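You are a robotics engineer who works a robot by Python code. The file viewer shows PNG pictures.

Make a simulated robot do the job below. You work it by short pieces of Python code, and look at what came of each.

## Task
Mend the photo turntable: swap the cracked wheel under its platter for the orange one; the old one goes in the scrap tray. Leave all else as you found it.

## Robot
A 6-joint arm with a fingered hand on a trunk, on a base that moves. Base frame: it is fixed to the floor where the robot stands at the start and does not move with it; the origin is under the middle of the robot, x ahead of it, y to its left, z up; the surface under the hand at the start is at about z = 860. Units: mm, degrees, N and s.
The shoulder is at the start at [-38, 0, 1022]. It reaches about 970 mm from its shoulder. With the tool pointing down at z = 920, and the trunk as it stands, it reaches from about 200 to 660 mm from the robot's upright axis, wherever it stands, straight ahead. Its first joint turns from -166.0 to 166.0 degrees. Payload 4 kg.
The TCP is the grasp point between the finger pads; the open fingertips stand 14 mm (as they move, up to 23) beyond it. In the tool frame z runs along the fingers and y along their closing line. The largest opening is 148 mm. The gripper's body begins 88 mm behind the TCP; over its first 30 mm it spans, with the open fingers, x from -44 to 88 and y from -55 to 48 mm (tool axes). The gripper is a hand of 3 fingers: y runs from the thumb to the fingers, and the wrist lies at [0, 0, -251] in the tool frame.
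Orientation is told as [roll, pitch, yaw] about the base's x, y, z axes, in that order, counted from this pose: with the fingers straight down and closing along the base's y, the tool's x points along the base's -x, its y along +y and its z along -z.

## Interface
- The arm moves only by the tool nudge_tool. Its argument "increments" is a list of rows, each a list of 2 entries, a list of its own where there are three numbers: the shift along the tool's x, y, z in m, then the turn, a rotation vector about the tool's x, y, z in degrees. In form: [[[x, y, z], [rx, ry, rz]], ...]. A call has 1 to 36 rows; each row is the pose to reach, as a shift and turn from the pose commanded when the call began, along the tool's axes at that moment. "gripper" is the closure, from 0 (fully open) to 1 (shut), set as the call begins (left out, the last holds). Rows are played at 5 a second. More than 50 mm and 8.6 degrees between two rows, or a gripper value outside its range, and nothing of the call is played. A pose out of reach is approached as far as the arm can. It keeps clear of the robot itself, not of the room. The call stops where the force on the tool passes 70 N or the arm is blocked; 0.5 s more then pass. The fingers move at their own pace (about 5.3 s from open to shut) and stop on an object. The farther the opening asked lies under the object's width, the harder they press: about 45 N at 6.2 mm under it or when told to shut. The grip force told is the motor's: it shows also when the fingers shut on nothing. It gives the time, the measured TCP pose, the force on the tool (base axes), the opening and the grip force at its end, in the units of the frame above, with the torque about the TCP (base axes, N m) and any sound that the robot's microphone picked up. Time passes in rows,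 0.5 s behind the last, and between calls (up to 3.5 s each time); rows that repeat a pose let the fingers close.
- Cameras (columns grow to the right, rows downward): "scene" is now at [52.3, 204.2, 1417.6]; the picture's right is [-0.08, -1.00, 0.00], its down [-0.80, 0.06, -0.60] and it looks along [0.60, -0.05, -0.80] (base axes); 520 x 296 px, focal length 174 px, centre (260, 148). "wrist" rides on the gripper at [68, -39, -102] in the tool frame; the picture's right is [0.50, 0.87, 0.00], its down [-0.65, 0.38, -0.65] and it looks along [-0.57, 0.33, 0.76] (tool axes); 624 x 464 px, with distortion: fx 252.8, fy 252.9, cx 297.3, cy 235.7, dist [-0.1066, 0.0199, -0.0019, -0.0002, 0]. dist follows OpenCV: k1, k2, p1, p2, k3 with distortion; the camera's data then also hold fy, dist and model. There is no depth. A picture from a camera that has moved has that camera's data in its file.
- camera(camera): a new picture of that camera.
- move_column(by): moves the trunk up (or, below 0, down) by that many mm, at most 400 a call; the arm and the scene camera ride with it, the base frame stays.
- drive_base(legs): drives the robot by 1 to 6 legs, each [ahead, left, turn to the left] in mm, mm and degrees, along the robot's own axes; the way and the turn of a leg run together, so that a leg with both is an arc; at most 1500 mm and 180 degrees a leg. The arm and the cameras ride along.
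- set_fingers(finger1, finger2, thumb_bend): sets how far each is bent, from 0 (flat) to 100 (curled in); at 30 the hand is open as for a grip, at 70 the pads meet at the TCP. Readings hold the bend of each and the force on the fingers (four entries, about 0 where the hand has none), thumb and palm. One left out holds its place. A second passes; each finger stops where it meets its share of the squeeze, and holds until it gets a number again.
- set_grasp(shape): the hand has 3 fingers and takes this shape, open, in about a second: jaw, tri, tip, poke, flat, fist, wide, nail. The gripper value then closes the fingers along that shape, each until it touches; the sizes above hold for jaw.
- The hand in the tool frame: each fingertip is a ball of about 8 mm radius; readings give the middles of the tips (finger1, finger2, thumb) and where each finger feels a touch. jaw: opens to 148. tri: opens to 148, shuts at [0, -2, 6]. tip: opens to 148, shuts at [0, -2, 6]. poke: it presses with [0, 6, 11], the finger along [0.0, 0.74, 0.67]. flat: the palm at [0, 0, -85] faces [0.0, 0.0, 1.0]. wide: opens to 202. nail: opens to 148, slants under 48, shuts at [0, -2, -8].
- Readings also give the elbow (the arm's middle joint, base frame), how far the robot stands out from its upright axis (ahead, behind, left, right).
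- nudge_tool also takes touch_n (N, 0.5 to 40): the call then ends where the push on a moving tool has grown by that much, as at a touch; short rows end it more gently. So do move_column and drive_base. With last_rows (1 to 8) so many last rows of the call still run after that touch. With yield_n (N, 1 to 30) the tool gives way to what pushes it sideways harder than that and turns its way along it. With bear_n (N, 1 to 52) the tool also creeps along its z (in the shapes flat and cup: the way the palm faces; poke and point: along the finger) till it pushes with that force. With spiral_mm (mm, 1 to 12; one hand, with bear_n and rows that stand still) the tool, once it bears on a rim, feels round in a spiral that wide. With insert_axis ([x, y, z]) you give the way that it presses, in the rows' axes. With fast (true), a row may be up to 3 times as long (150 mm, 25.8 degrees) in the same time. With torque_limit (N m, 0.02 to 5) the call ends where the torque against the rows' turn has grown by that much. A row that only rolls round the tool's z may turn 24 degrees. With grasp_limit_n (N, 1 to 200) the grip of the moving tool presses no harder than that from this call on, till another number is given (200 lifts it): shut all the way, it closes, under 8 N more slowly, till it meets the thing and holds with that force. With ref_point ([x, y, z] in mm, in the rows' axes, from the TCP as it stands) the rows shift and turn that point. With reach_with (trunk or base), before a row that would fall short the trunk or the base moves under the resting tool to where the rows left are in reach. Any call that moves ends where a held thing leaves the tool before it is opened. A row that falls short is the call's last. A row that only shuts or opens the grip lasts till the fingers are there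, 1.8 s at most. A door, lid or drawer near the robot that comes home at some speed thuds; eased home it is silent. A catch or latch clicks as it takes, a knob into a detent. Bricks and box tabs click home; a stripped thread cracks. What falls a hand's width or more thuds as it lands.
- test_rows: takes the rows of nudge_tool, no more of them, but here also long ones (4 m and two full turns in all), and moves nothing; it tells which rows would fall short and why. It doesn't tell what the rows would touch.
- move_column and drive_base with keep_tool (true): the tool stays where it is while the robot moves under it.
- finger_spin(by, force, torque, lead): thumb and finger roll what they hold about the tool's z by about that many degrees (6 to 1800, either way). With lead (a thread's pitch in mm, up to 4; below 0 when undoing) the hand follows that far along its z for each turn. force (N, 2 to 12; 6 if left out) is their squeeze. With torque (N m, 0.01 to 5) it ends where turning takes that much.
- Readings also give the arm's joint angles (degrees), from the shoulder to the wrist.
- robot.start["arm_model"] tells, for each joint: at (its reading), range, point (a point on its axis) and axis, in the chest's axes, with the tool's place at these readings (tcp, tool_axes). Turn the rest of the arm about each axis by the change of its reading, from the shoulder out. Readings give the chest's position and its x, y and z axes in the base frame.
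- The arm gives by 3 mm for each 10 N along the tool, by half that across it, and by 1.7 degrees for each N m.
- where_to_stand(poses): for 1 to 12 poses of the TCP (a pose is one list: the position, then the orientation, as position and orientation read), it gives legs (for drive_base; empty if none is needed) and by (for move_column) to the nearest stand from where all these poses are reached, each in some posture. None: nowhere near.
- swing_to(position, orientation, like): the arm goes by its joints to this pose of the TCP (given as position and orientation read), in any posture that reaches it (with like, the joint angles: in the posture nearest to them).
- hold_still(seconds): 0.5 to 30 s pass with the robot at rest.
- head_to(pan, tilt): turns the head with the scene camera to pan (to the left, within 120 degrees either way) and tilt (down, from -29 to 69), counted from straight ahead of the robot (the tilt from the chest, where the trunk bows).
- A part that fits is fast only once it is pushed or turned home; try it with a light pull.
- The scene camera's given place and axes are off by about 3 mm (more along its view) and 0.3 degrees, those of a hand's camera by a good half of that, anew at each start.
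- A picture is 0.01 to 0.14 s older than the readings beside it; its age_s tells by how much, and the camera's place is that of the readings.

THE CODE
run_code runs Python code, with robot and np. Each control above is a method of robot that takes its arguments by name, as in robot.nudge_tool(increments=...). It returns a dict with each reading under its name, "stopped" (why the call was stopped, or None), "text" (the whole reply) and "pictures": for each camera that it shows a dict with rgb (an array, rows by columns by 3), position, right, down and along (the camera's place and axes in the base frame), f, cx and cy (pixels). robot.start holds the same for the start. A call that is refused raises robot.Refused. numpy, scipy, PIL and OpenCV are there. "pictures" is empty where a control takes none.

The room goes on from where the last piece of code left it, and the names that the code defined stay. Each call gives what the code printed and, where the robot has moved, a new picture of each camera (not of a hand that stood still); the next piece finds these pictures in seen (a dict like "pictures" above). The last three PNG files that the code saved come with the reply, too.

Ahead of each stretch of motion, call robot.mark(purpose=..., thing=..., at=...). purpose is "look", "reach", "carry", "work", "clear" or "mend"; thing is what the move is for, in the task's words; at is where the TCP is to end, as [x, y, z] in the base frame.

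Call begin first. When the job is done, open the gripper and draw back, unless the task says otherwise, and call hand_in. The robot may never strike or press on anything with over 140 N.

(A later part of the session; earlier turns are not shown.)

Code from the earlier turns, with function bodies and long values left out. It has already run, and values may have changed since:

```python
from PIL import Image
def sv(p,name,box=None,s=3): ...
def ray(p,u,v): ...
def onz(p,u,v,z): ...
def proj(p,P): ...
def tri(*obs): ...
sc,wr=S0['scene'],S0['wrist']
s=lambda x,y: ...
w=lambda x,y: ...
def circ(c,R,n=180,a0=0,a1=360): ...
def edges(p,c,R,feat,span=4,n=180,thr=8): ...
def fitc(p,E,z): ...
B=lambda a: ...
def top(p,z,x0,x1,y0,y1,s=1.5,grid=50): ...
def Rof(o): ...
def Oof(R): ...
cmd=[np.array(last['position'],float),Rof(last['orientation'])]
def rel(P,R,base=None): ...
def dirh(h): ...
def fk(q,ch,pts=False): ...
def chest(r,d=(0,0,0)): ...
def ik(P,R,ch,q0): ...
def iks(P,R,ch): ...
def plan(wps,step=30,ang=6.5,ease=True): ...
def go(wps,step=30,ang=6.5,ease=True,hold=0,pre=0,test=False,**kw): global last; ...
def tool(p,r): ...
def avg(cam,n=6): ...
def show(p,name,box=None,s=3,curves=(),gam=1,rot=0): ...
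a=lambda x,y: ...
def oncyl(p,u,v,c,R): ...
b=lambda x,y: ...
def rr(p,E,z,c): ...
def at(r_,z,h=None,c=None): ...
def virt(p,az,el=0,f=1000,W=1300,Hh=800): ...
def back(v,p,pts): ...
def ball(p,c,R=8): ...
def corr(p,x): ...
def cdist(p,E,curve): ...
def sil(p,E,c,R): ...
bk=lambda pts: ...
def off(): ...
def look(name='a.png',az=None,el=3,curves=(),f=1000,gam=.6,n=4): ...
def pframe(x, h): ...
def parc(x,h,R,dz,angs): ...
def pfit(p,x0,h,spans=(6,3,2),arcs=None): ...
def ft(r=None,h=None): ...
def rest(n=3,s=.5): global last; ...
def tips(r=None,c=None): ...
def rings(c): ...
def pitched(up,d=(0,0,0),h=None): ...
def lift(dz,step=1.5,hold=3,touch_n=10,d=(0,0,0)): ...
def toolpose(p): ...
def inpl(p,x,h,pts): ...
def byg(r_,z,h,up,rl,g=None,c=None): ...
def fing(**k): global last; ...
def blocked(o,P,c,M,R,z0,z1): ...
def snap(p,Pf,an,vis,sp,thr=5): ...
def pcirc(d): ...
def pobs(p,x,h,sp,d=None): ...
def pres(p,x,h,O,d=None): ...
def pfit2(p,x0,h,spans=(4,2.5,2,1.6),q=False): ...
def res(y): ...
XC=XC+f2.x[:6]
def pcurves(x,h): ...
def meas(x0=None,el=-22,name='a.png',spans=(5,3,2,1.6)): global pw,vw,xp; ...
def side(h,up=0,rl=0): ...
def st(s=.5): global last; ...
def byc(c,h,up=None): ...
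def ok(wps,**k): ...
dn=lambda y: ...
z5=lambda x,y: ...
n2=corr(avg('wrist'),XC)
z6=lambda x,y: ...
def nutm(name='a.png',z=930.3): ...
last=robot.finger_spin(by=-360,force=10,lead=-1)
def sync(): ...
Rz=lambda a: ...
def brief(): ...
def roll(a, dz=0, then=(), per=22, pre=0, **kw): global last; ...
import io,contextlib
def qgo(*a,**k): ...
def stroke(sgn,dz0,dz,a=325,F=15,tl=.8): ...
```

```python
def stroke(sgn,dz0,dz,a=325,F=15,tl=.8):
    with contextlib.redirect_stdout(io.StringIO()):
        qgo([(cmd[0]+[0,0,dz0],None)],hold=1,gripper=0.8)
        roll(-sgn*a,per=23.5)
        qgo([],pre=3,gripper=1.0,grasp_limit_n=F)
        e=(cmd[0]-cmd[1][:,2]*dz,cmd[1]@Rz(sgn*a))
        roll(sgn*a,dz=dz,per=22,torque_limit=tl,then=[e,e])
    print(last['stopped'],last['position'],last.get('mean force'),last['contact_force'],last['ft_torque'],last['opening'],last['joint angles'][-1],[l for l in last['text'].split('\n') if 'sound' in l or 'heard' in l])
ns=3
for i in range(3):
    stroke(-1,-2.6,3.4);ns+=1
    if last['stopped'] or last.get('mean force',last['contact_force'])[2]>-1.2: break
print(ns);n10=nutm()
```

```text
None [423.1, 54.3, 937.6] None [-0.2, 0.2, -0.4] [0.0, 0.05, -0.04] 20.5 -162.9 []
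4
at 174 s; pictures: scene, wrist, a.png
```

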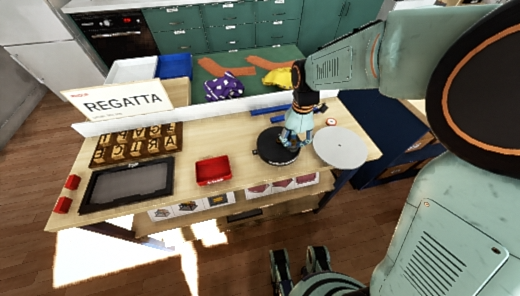

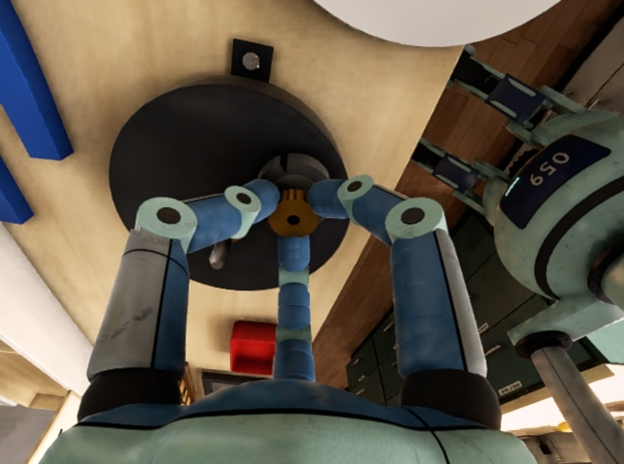

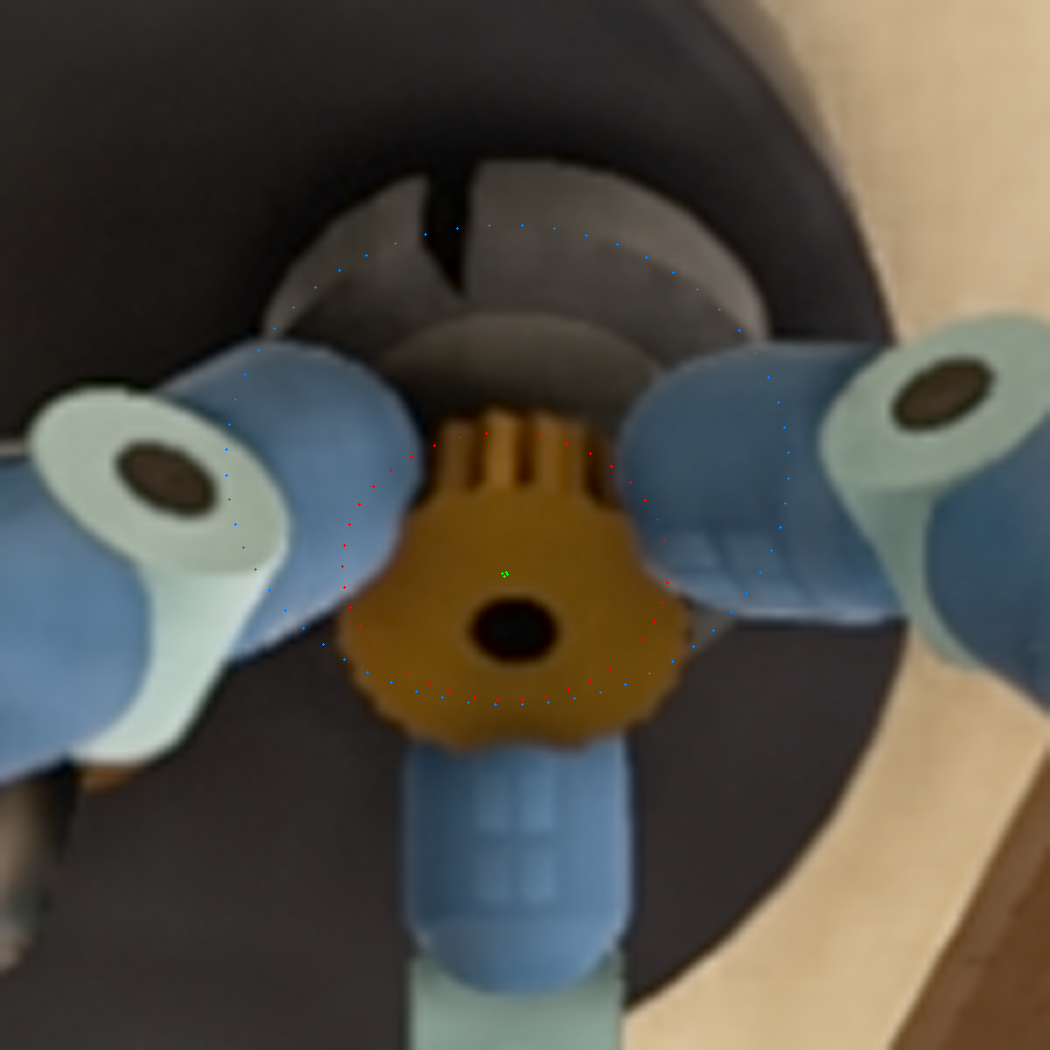

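```python
cmdN=[cmd[0].copy(),cmd[1].copy()];rN=last;nN=n10;O=off();print(O,Oof(cmd[1]))
O=np.array([-0.3,-0.6,-2.3]) if False else O
NS=np.array([409,136.,912.8])
robot.mark(purpose='carry',thing='nut',at=list(NS))
qgo([(cmd[0]+[0,0,9],None)],step=3,ease=False,touch_n=5)
if not last['stopped']:
    qgo([(cmd[0]+[0,3,13],None),(NS-O+[1,-5,47],None),(NS-O+[0,0,28],None),(NS-O+[0,0,5],None)],step=11)
n11=corr(avg('wrist'),XC);show(n11,'a.png',(170,40,430,280),4,gam=.7)
```

```text
[ 0.6 -1.1 -3.4] [ 0.   0.  81.1]
{'position': [423.7, 54.6, 947.5], 'orientation': [-0.1, 0.1, 81.2], 'contact_force': [0.5, -0.2, -0.3], 'ft_torque': [0.02, 0.02, -0.01], 'opening': 20.4, 'grasp_force': 10.5, 'finger forces': [10.4, 10.2, 0.0, 0.0, 11.0, 0.0], 'fingertips': [[14.8, 8.6, 4.8], [-17.4, 9.1, 5.7], [-0.4, -17.0, 6.6]], 'touch': [[10.8, 4.9, 4.7], [-11.7, 7.1, 6.2], [-0.9, -11.5, 6.0]]} j6 -162.8
{'position': [409.6, 136.8, 918.1], 'orientation': [0.0, 0.1, 81.2], 'contact_force': [-0.2, -0.8, -0.8], 'ft_torque': [-0.01, 0.0, -0.02], 'opening': 19.9, 'grasp_force': 10.4, 'finger forces': [10.1, 9.6, 0.0, 0.1, 9.6, 0.0], 'fingertips': [[15.4, 8.7, 4.6], [-16.9, 10.5, 6.1], [-0.4, -17.0, 6.6]], 'touch': [[11.0, 5.2, 5.0], [-11.9, 8.7, 5.6], [-0.9, -11.3, 5.5]]} j6 -150.3
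at 178 s; pictures: scene, wrist, a.png
```

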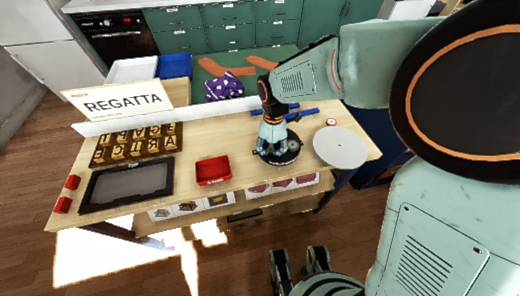

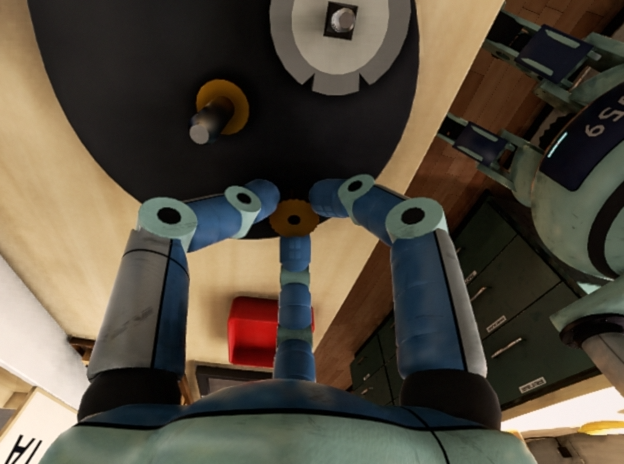

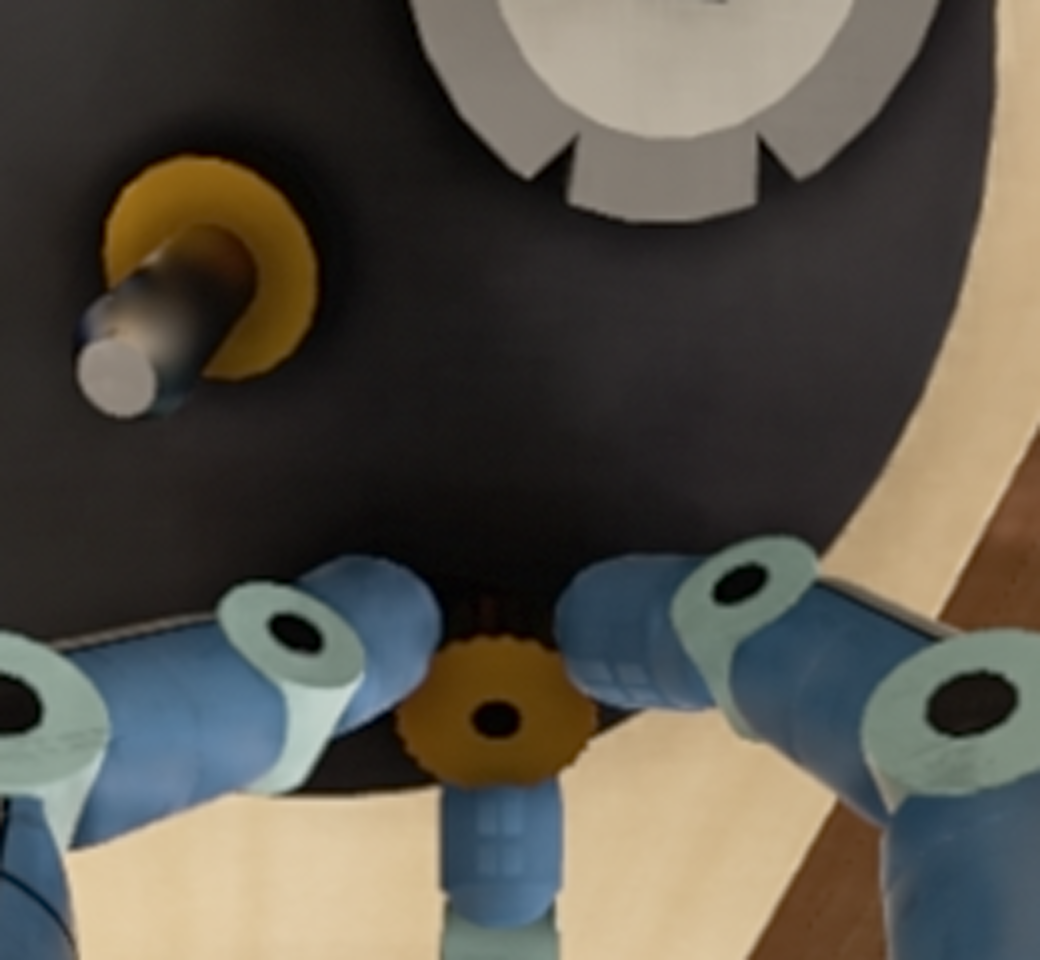

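```python
def ortho(p,c,z,half=16,s=30,gam=.7,name='a.png',grid=5):
    q=dict(p);q['rgb']=255*(np.asarray(p['rgb'])/255.)**gam
    Image.fromarray(top(q,z,c[0]-half,c[0]+half,c[1]-half,c[1]+half,s,grid)).save(name)
    return lambda u,v:np.array([c[0]+half-v/s,c[1]+half-u/s])
Rk=cmd[1].copy();Pk=cmd[0].copy()
qgo([(cmd[0]+[0,0,-7.5],None)],step=2,touch_n=4)
if last['stopped']: cmd[:]=[np.r_[Pk[:2],last['position'][2]+2],Rk]
robot.mark(purpose='clear',thing='nut',at=list(NS+[0,0,45]))
qgo([],pre=2,gripper=0.76);rS=last;cmdS=[cmd[0].copy(),cmd[1].copy()]
n12=corr(avg('wrist'),XC);show(n12,'b.png',(170,40,430,280),4,gam=.7)
o11=ortho(n11,(424,56),919.3)
```

```text
{'stopped': "stopped in row 5: the force on the tool changed by as much as was asked; the commanded pose now lies on the row's line, as far along as the tool got", 'position': [409.7, 137.0, 913.7], 'orientation': [0.0, 0.0, 81.2], 'contact_force': [0.1, 0.3, -0.1], 'ft_torque': [0.02, 0.03, 0.01], 'opening': 20.2, 'grasp_force': 14.6, 'finger forces': [13.5, 14.9, 0.0, 0.1, 13.5, 0.0], 'fingertips': [[15.4, 8.7, 4.6], [-16.9, 10.5, 6.1], [-0.4, -17.0, 6.6]], 'touch': [[10.9, 6.1, 5.1], [-12.2, 8.3, 5.4], [-1.5, -11.9, 5.5]]} j6 -150.3
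{'position': [409.6, 137.1, 913.8], 'orientation': [-0.1, 0.1, 81.2], 'contact_force': [-0.4, 0.1, -0.3], 'mean force': [0.17, 0.06, 0.5], 'ft_torque': [0.04, -0.01, 0.0], 'opening': 36.1, 'grasp_force': 0.1, 'finger forces': [0.0, 0.2, 0.0, 0.0, 0.1, 0.0], 'fingertips': [[21.6, 12.7, 6.5], [-22.6, 13.1, 5.7], [0.4, -25.8, 5.7]]} j6 -150.3
at 181 s; pictures: scene, wrist, b.png, a.png
```

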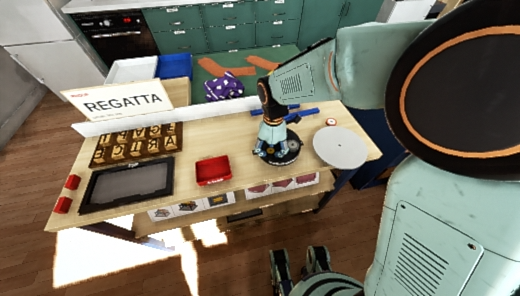

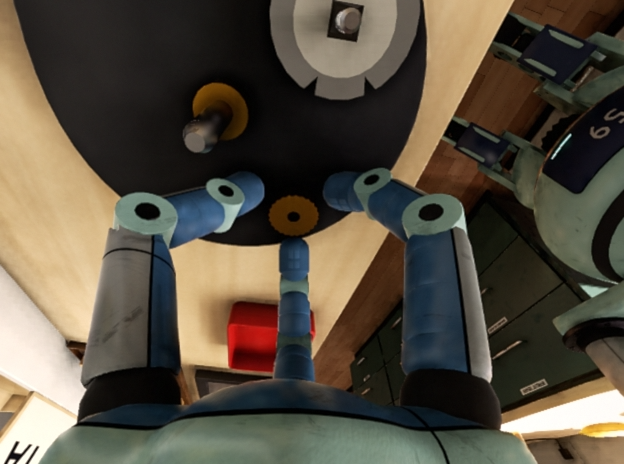

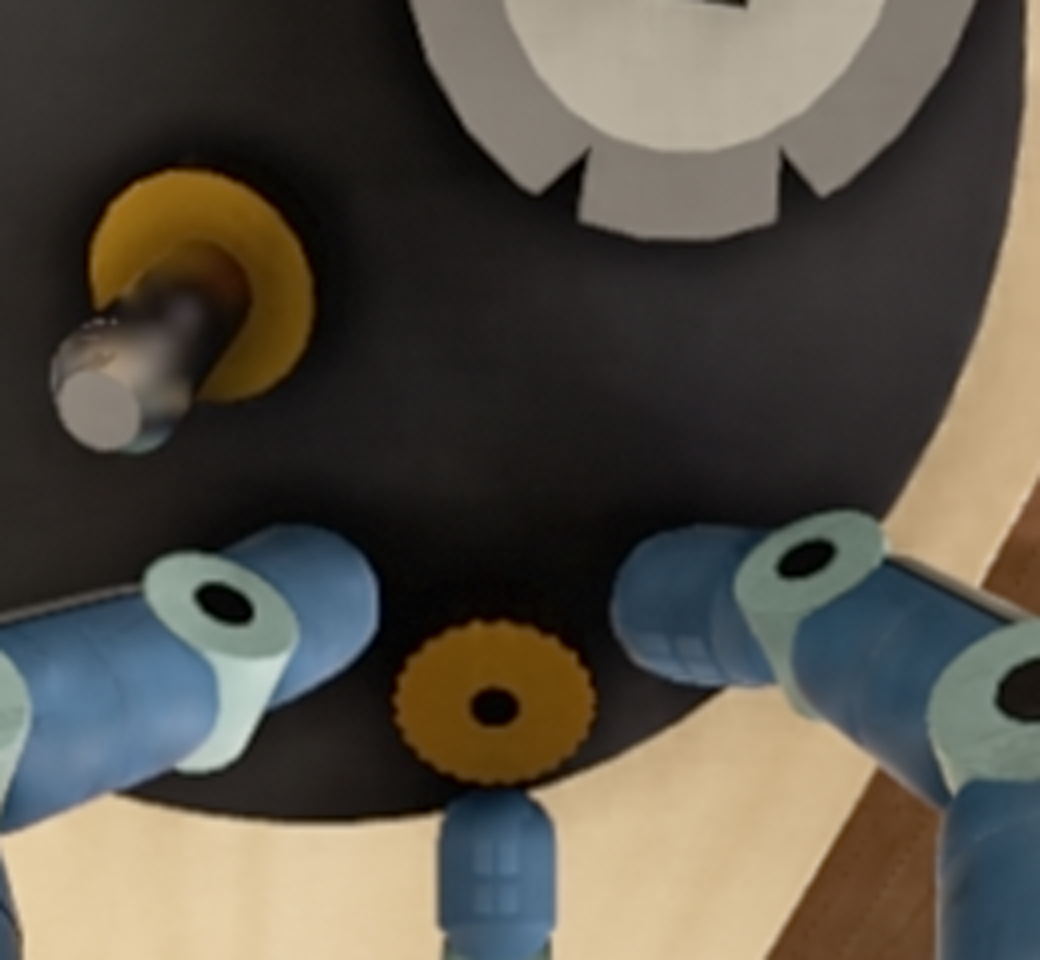

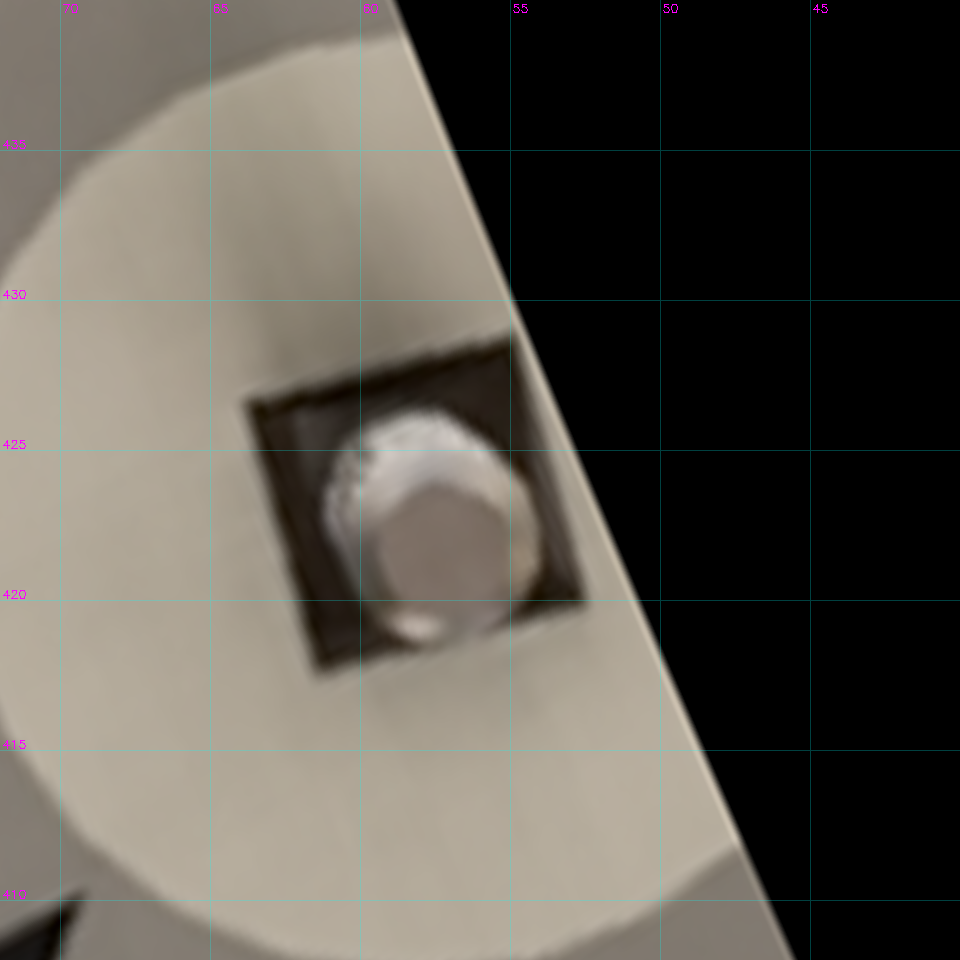

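```python
NUTP=onz(n12,170+494/4-.5,40+707/4-.5,909.3);print('nut',NUTP)
W0=np.array([423.4,55.6,921.]);O=np.array([.3,-.3,-2.4]);Y=81.1
robot.mark(purpose='reach',thing='cracked wheel',at=list(W0))
qgo([(cmd[0]+[0,0,28],None),(cmd[0]+[1,-8,46],None),(W0-O+[-1,8,39],None),(W0-O+[0,0,22],None),(W0-O,None)],step=12,gripper=0.59)
def wheelm(c,z=918.5,name='a.png',box=(200,100,400,290)):
    p=corr(avg('wrist'),XC);show(p,name,box,6,[circ([c[0],c[1],z],22.5,60),circ([c[0],c[1],z],.2,4)],gam=.6);return p
m1=wheelm(W0)
```

```text
nut [409.04 138.56 909.3 ]
{'position': [424.5, 55.7, 920.1], 'orientation': [0.0, 0.1, 81.2], 'contact_force': [0.4, -0.6, 0.2], 'ft_torque': [0.0, -0.02, 0.02], 'opening': 60.1, 'grasp_force': 0.2, 'finger forces': [0.0, 0.1, 0.1, 0.0, 0.0, 0.0], 'fingertips': [[33.0, 19.3, 5.8], [-33.0, 19.3, 5.6], [-0.5, -37.7, 6.4]]} j6 -162.7
at 184 s; pictures: scene, wrist, a.png
```

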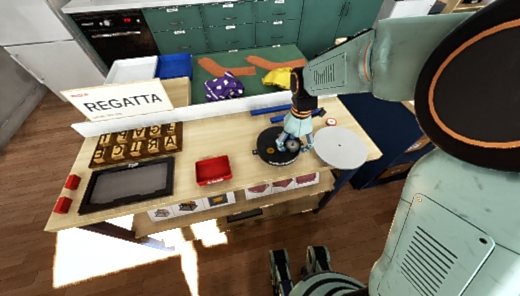

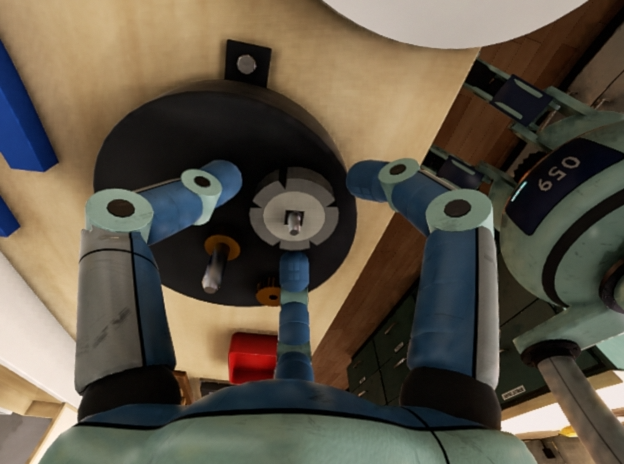

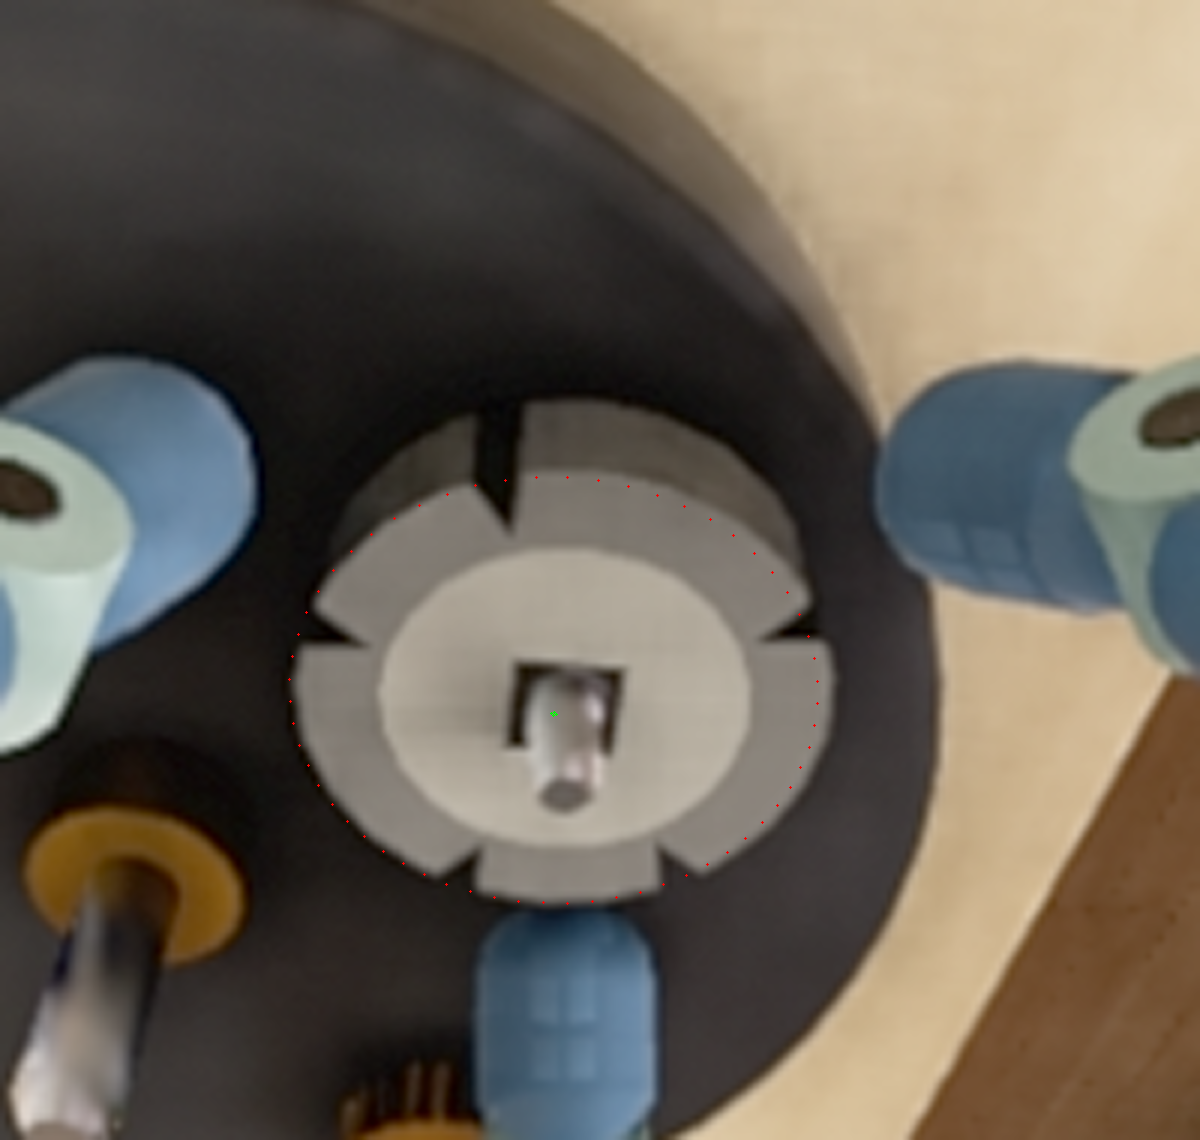

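```python
qgo([(cmd[0]+[-1.2,0,0],None)],hold=5,gripper=1.0,grasp_limit_n=12)
m2=wheelm(W0,name='b.png');rW=last;cmdW=[cmd[0].copy(),cmd[1].copy()]
robot.mark(purpose='carry',thing='cracked wheel',at=[365,345,880])
qgo([(cmd[0]+[0,0,40],None)],step=5,touch_n=8)
m3=wheelm(W0,z=last['position'][2]-1.6)
p0=corr(wr,XC)
for z in (884,890): print([onz(p0,400+x/4-.5,y/4-.5,z) for x,y in [(325,172),(585,335),(392,578),(150,448)]])
print(tri((p0,400+585/4,335/4),(m1,229,380)),tri((p0,400+150/4,448/4),(m1,233,334)),tri((p0,400+392/4,578/4),(m1,229,381)))
```

```text
{'position': [421.7, 55.0, 921.6], 'orientation': [-0.1, 0.1, 81.2], 'contact_force': [1.4, 0.6, -0.7], 'mean force': [0.15, -0.07, 0.22], 'ft_torque': [0.0, 0.01, 0.01], 'opening': 41.9, 'grasp_force': 12.0, 'finger forces': [9.8, 10.9, 0.0, 0.1, 11.3, 0.0], 'fingertips': [[24.3, 13.2, 5.4], [-24.9, 14.2, 5.7], [-0.4, -28.0, 6.0]], 'touch': [[18.8, 11.6, 4.9], [-19.5, 11.1, 6.8], [0.6, -23.3, 6.4]]} j6 -162.7
{'position': [422.7, 55.2, 961.2], 'orientation': [-0.1, 0.1, 81.2], 'contact_force': [-0.1, 0.3, 0.5], 'ft_torque': [0.0, -0.03, 0.01], 'opening': 41.9, 'grasp_force': 11.9, 'finger forces': [10.1, 10.9, 0.0, 0.1, 11.3, 0.0], 'fingertips': [[24.3, 13.2, 5.4], [-24.9, 14.2, 5.7], [-0.4, -28.0, 6.0]], 'touch': [[18.9, 11.1, 4.6], [-20.3, 12.0, 5.8], [-0.4, -22.5, 6.3]]} j6 -162.7
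[array([332.79, 281.78, 884.  ]), array([310.55, 394.2 , 884.  ]), array([396.61, 411.26, 884.  ]), array([416.68, 296.8 , 884.  ])]
[array([334.6 , 278.52, 890.  ]), array([312.74, 388.99, 890.  ]), array([397.31, 405.76, 890.  ]), array([417.03, 293.28, 890.  ])]
(array([364.6, 357.3, 914.5]), [40.3, 40.3]) (array([414.1, 315.3, 854.3]), [0.9, 0.9]) (array([396.2, 411.6, 885. ]), [0.6, 0.6])
at 188 s; pictures: scene, wrist, b.png, a.png
```

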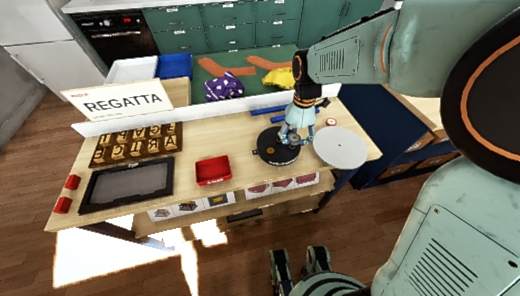

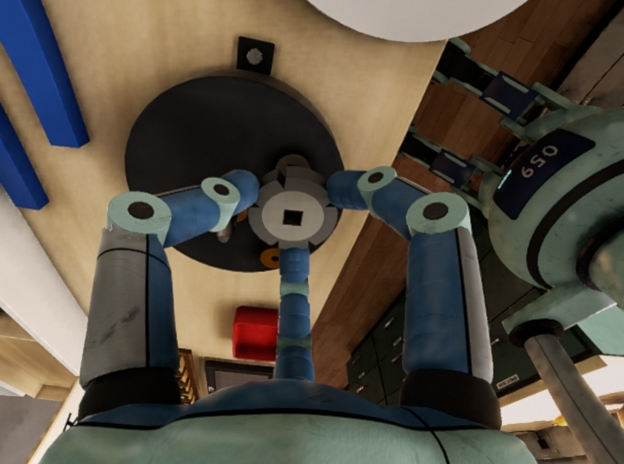

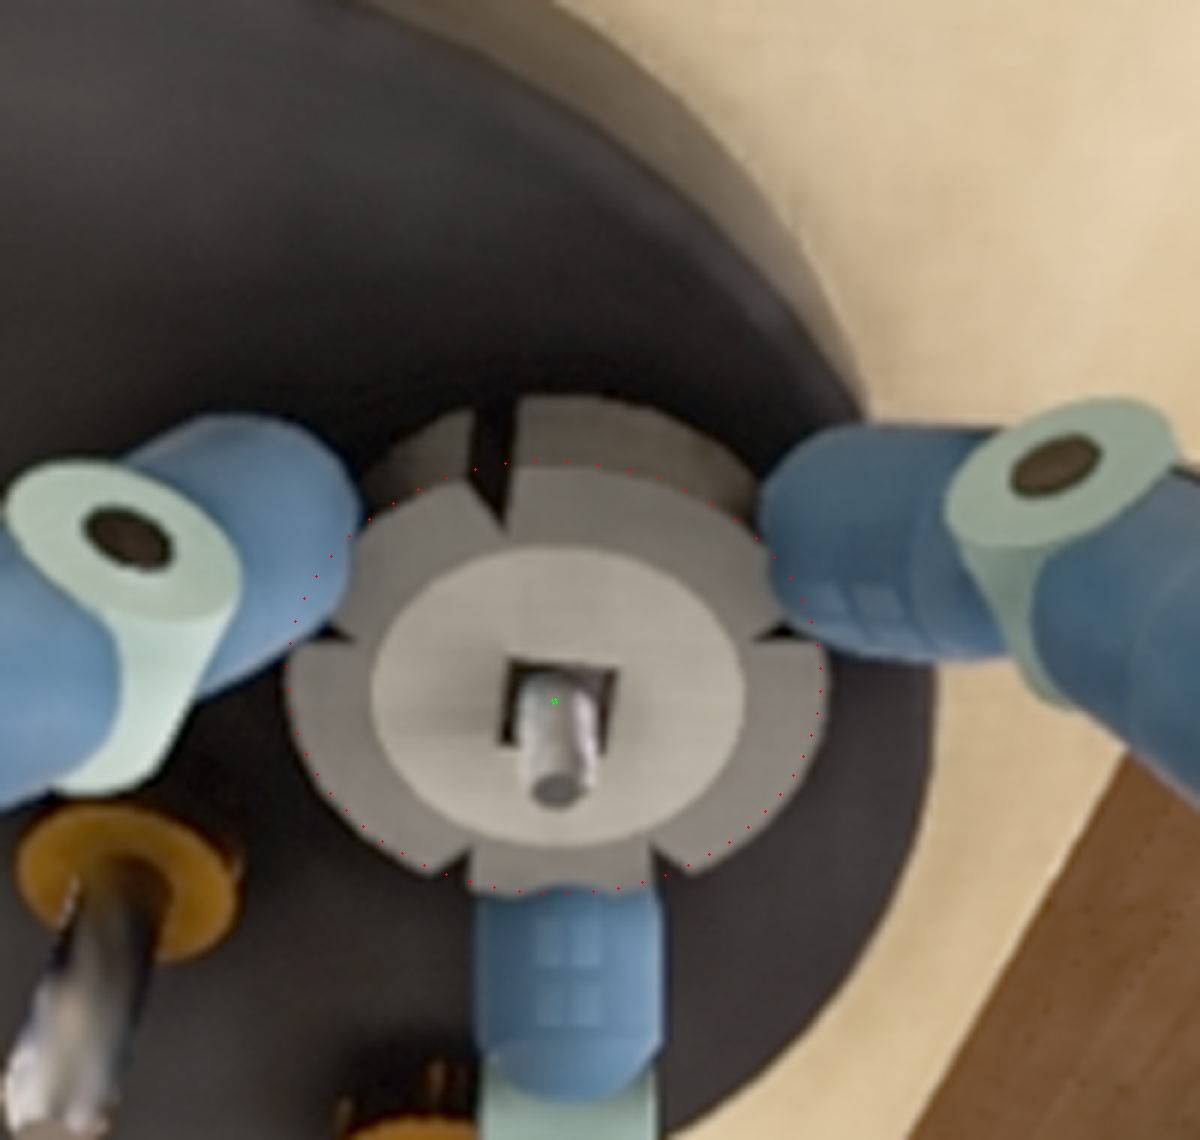

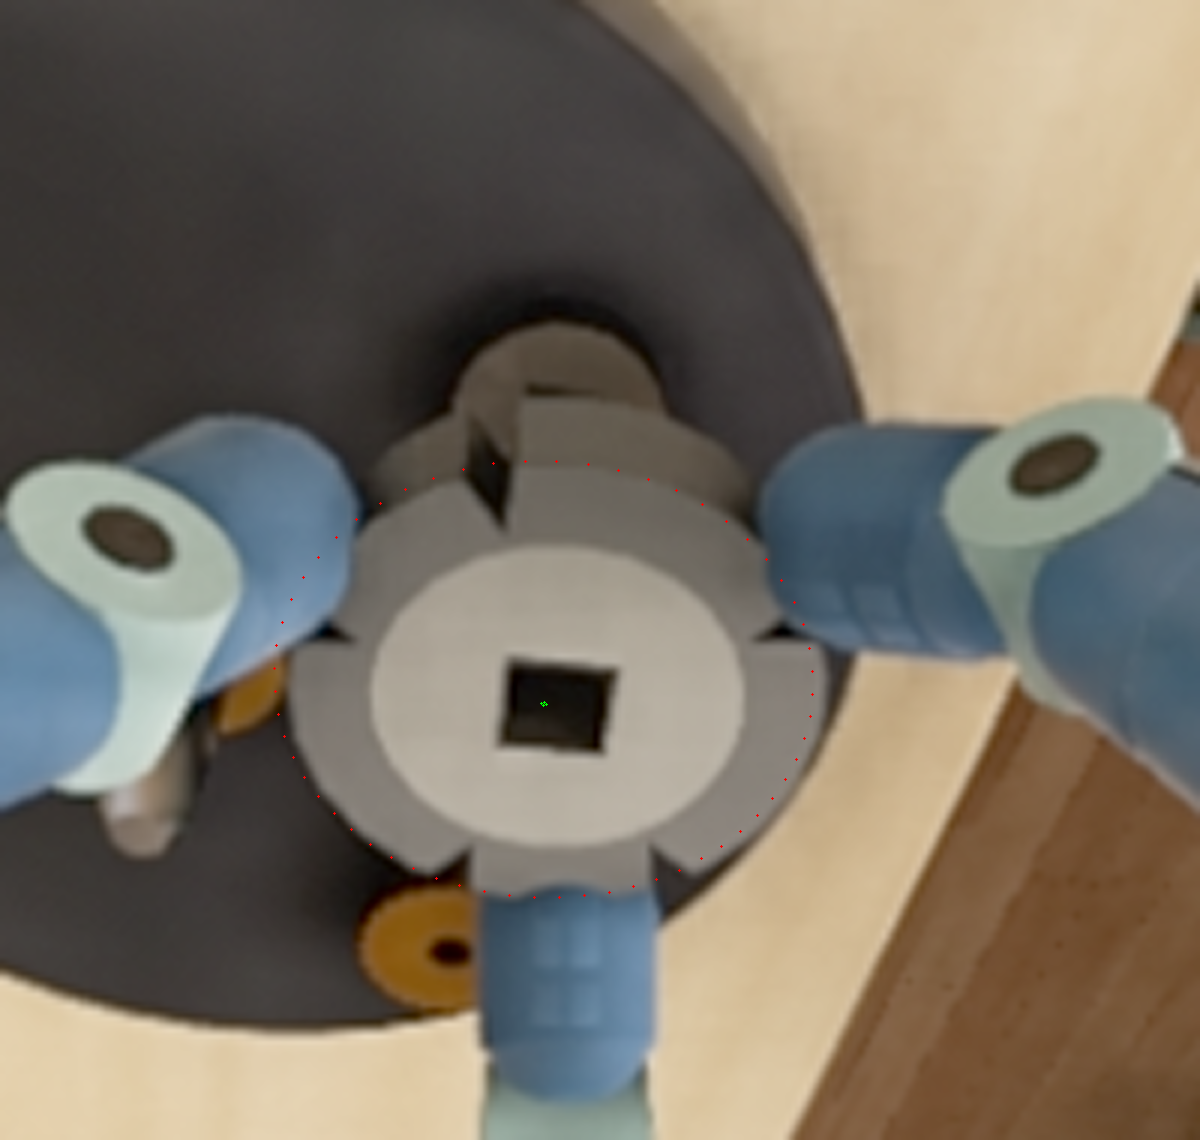

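```python
TR=np.array([364.3,345.5,0.]);O=np.array([0,-.3,-2.2])
wps=[(np.array([398,190,966.]),dn(76)),(TR+[3,-14,950],dn(71.5)),(TR+[0,0,916],dn(71))]
if ok(wps,step=28): qgo(wps,step=28)
t1=corr(avg('wrist'),XC)
ortho(t1,TR,885.5,80,6,grid=20)
ortho(n2,(571,-150),873.5,30,15,name='b.png',grid=10)
s11=avg('scene',8);show(s11,'c.png',(245,115,315,175),14,gam=.7)
```

```text
13 every row is in reach
{'position': [364.2, 344.9, 914.8], 'orientation': [-0.1, 0.3, 71.3], 'contact_force': [-0.5, 0.7, 0.4], 'ft_torque': [0.02, 0.01, 0.04], 'opening': 41.9, 'grasp_force': 12.4, 'finger forces': [9.9, 11.0, 0.0, 0.0, 11.4, 0.0], 'fingertips': [[24.3, 13.2, 5.4], [-24.9, 14.2, 5.7], [-0.4, -28.0, 6.0]], 'touch': [[19.7, 11.1, 4.6], [-20.1, 12.1, 5.7], [0.3, -23.2, 6.2]]} j6 -113.6
at 191 s; pictures: scene, wrist, a.png, b.png, c.png
```

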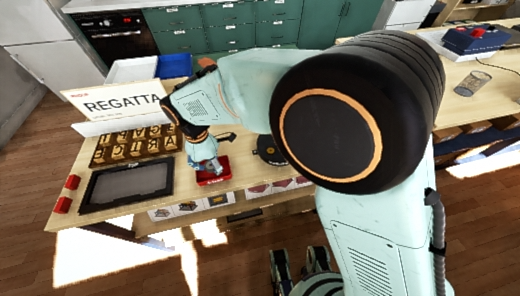

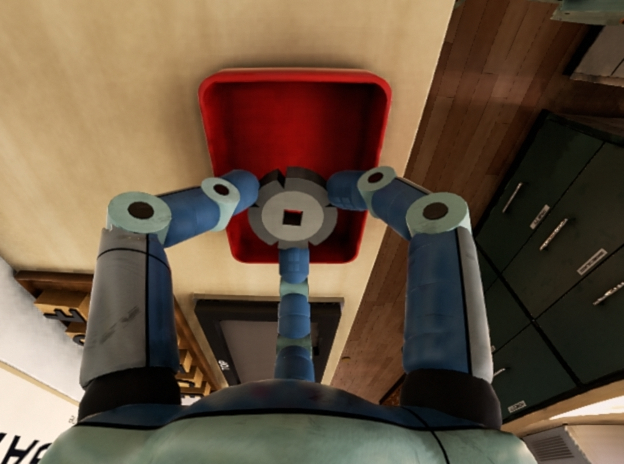

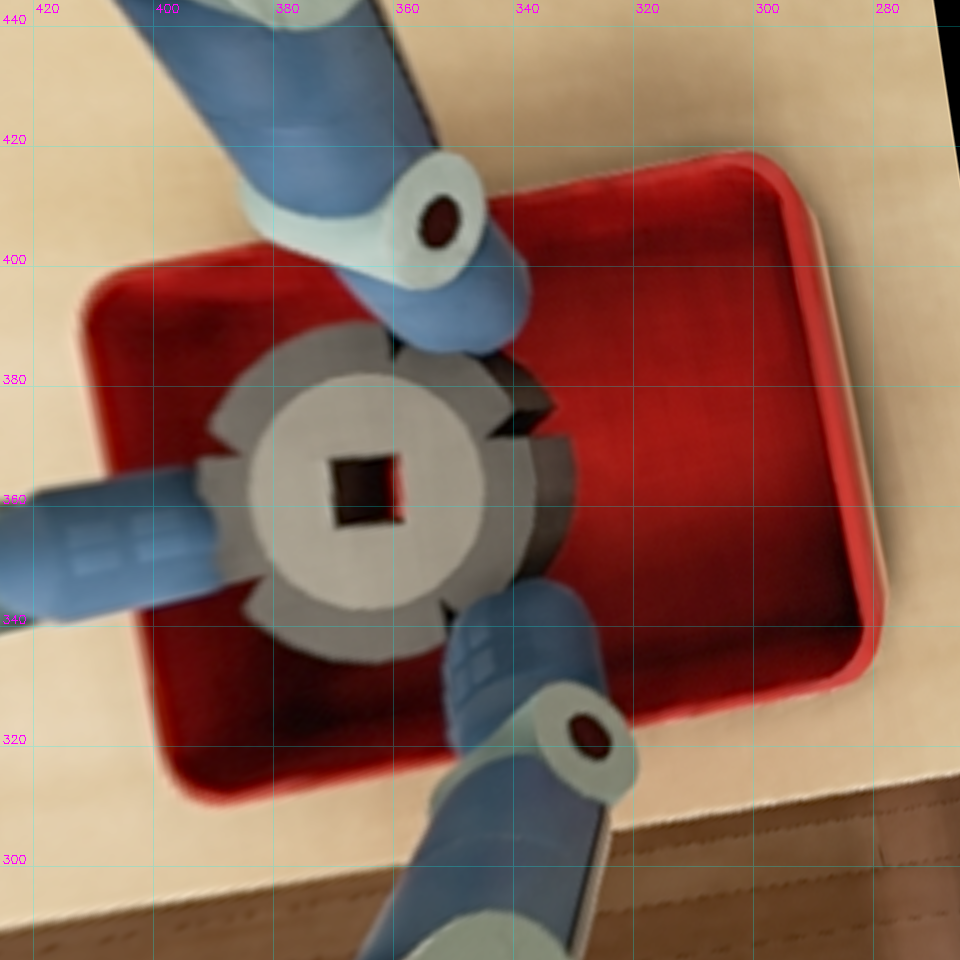

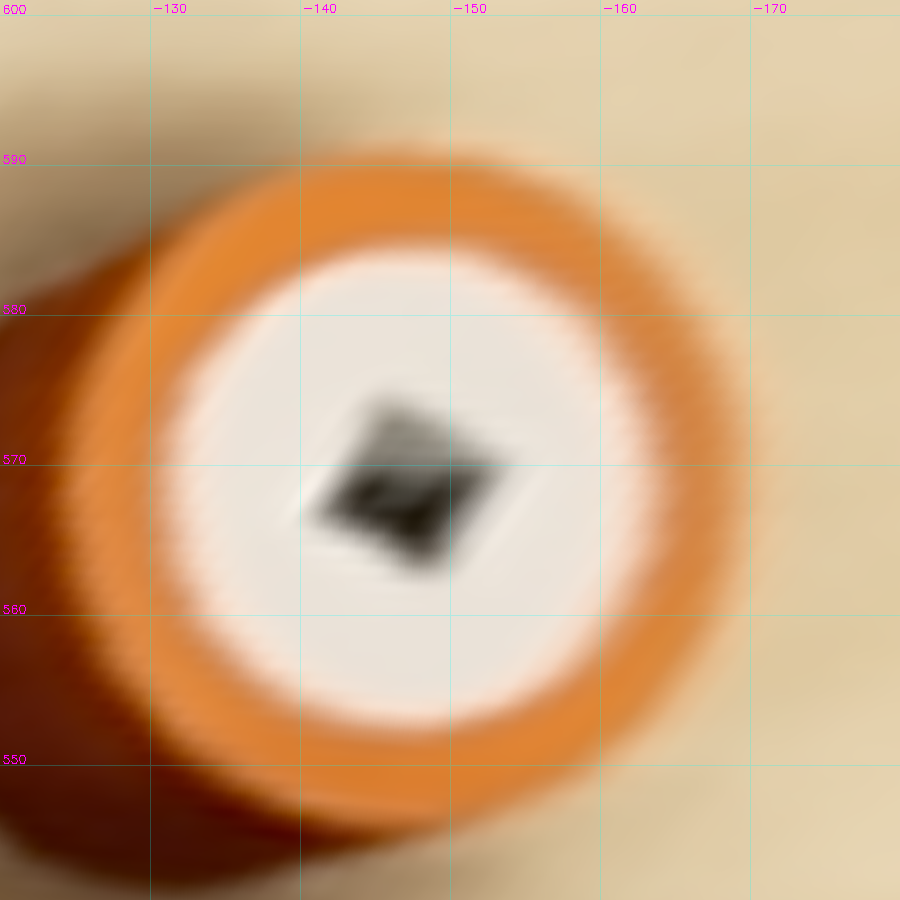

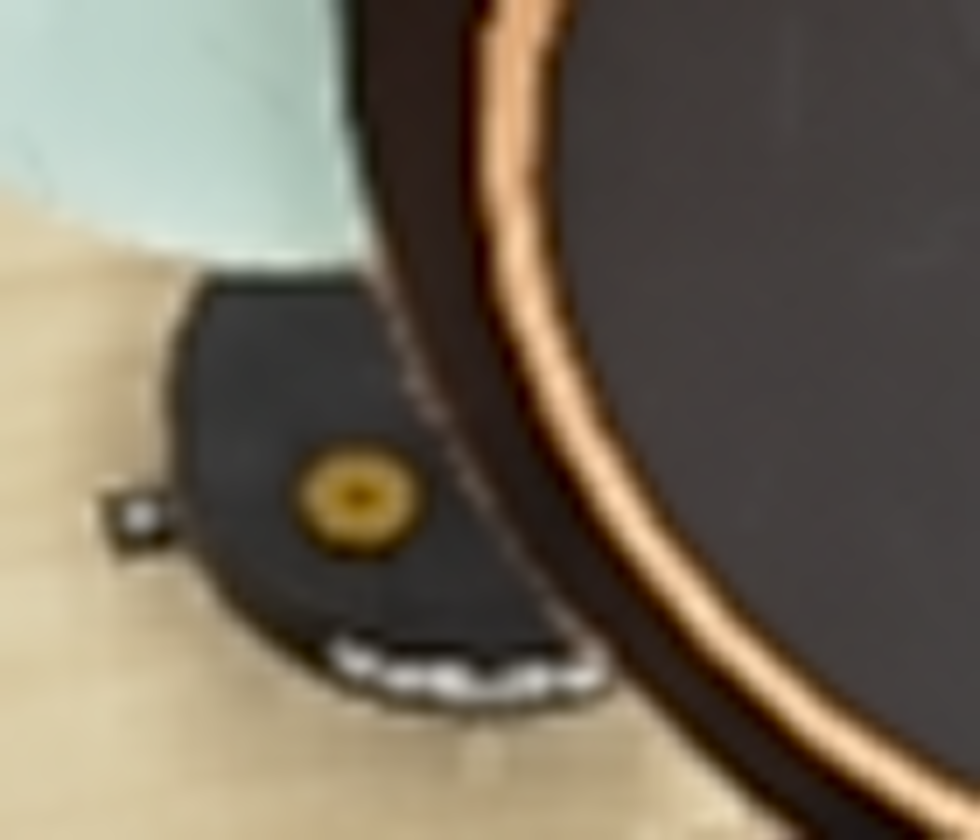

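```python
Rk=cmd[1].copy();Pk=cmd[0].copy()
qgo([(cmd[0]+[.3,.3,-32.5],None)],step=5,touch_n=3)
if last['stopped']: cmd[:]=[np.r_[Pk[:2],last['position'][2]+2],Rk]
robot.mark(purpose='clear',thing='cracked wheel',at=[364,345,950])
qgo([(cmd[0]+[0,0,45],None)],pre=3,step=12,gripper=0.66)
t2=corr(avg('wrist'),XC);show(t2,'b.png',(170,40,430,290),3)
OW=np.array([570.5,-149.3,872.8]);Y=-20
robot.mark(purpose='reach',thing='orange wheel',at=list(OW+[0,0,2]))
wps=[([385,300,975],dn(62)),([480,60,990],dn(18)),(OW+[-6,14,85],dn(-17)),(OW+[0,0,47],dn(Y))]
if ok(wps,step=32): qgo(wps,step=32,gripper=0.6)
o1=corr(avg('wrist'),XC);oo=ortho(o1,OW,872.5,30,15,grid=10,gam=1)
```

```text
{'stopped': "stopped in row 8: the force on the tool changed by as much as was asked; the commanded pose now lies on the row's line, as far along as the tool got", 'position': [366.2, 344.8, 883.7], 'orientation': [-0.1, 0.3, 71.3], 'contact_force': [-0.1, -0.7, 1.2], 'ft_torque': [0.02, 0.0, 0.0], 'opening': 41.5, 'grasp_force': 11.8, 'finger forces': [12.6, 11.3, 0.0, 0.0, 15.2, 0.0], 'fingertips': [[23.2, 12.9, 4.4], [-24.9, 14.2, 5.7], [-0.4, -28.0, 6.0]], 'touch': [[18.9, 11.5, 4.9], [-20.5, 11.4, 6.5], [0.0, -25.0, 3.2]]} j6 -113.3
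{'position': [364.8, 346.7, 928.8], 'orientation': [-0.1, 0.1, 70.9], 'contact_force': [-0.1, 0.1, 0.0], 'ft_torque': [-0.03, 0.0, -0.02], 'opening': 50.4, 'grasp_force': 0.1, 'finger forces': [0.0, 0.1, 0.1, 0.0, 0.0, 0.1], 'fingertips': [[27.6, 16.9, 6.2], [-28.2, 17.8, 6.4], [-0.2, -33.3, 5.8]]} j6 -113.3
20 every row is in reach
{'position': [571.9, -148.9, 916.9], 'orientation': [-0.2, -0.1, -19.9], 'contact_force': [-0.4, 0.0, -0.5], 'ft_torque': [0.01, 0.06, 0.02], 'opening': 60.0, 'grasp_force': 0.0, 'finger forces': [0.0, 0.0, 0.0, 0.0, 0.0, 0.0], 'fingertips': [[32.2, 19.7, 5.6], [-31.6, 18.8, 5.8], [0.1, -37.3, 5.7]]} j6 -85.5
at 201 s; pictures: scene, wrist, b.png, a.png
```

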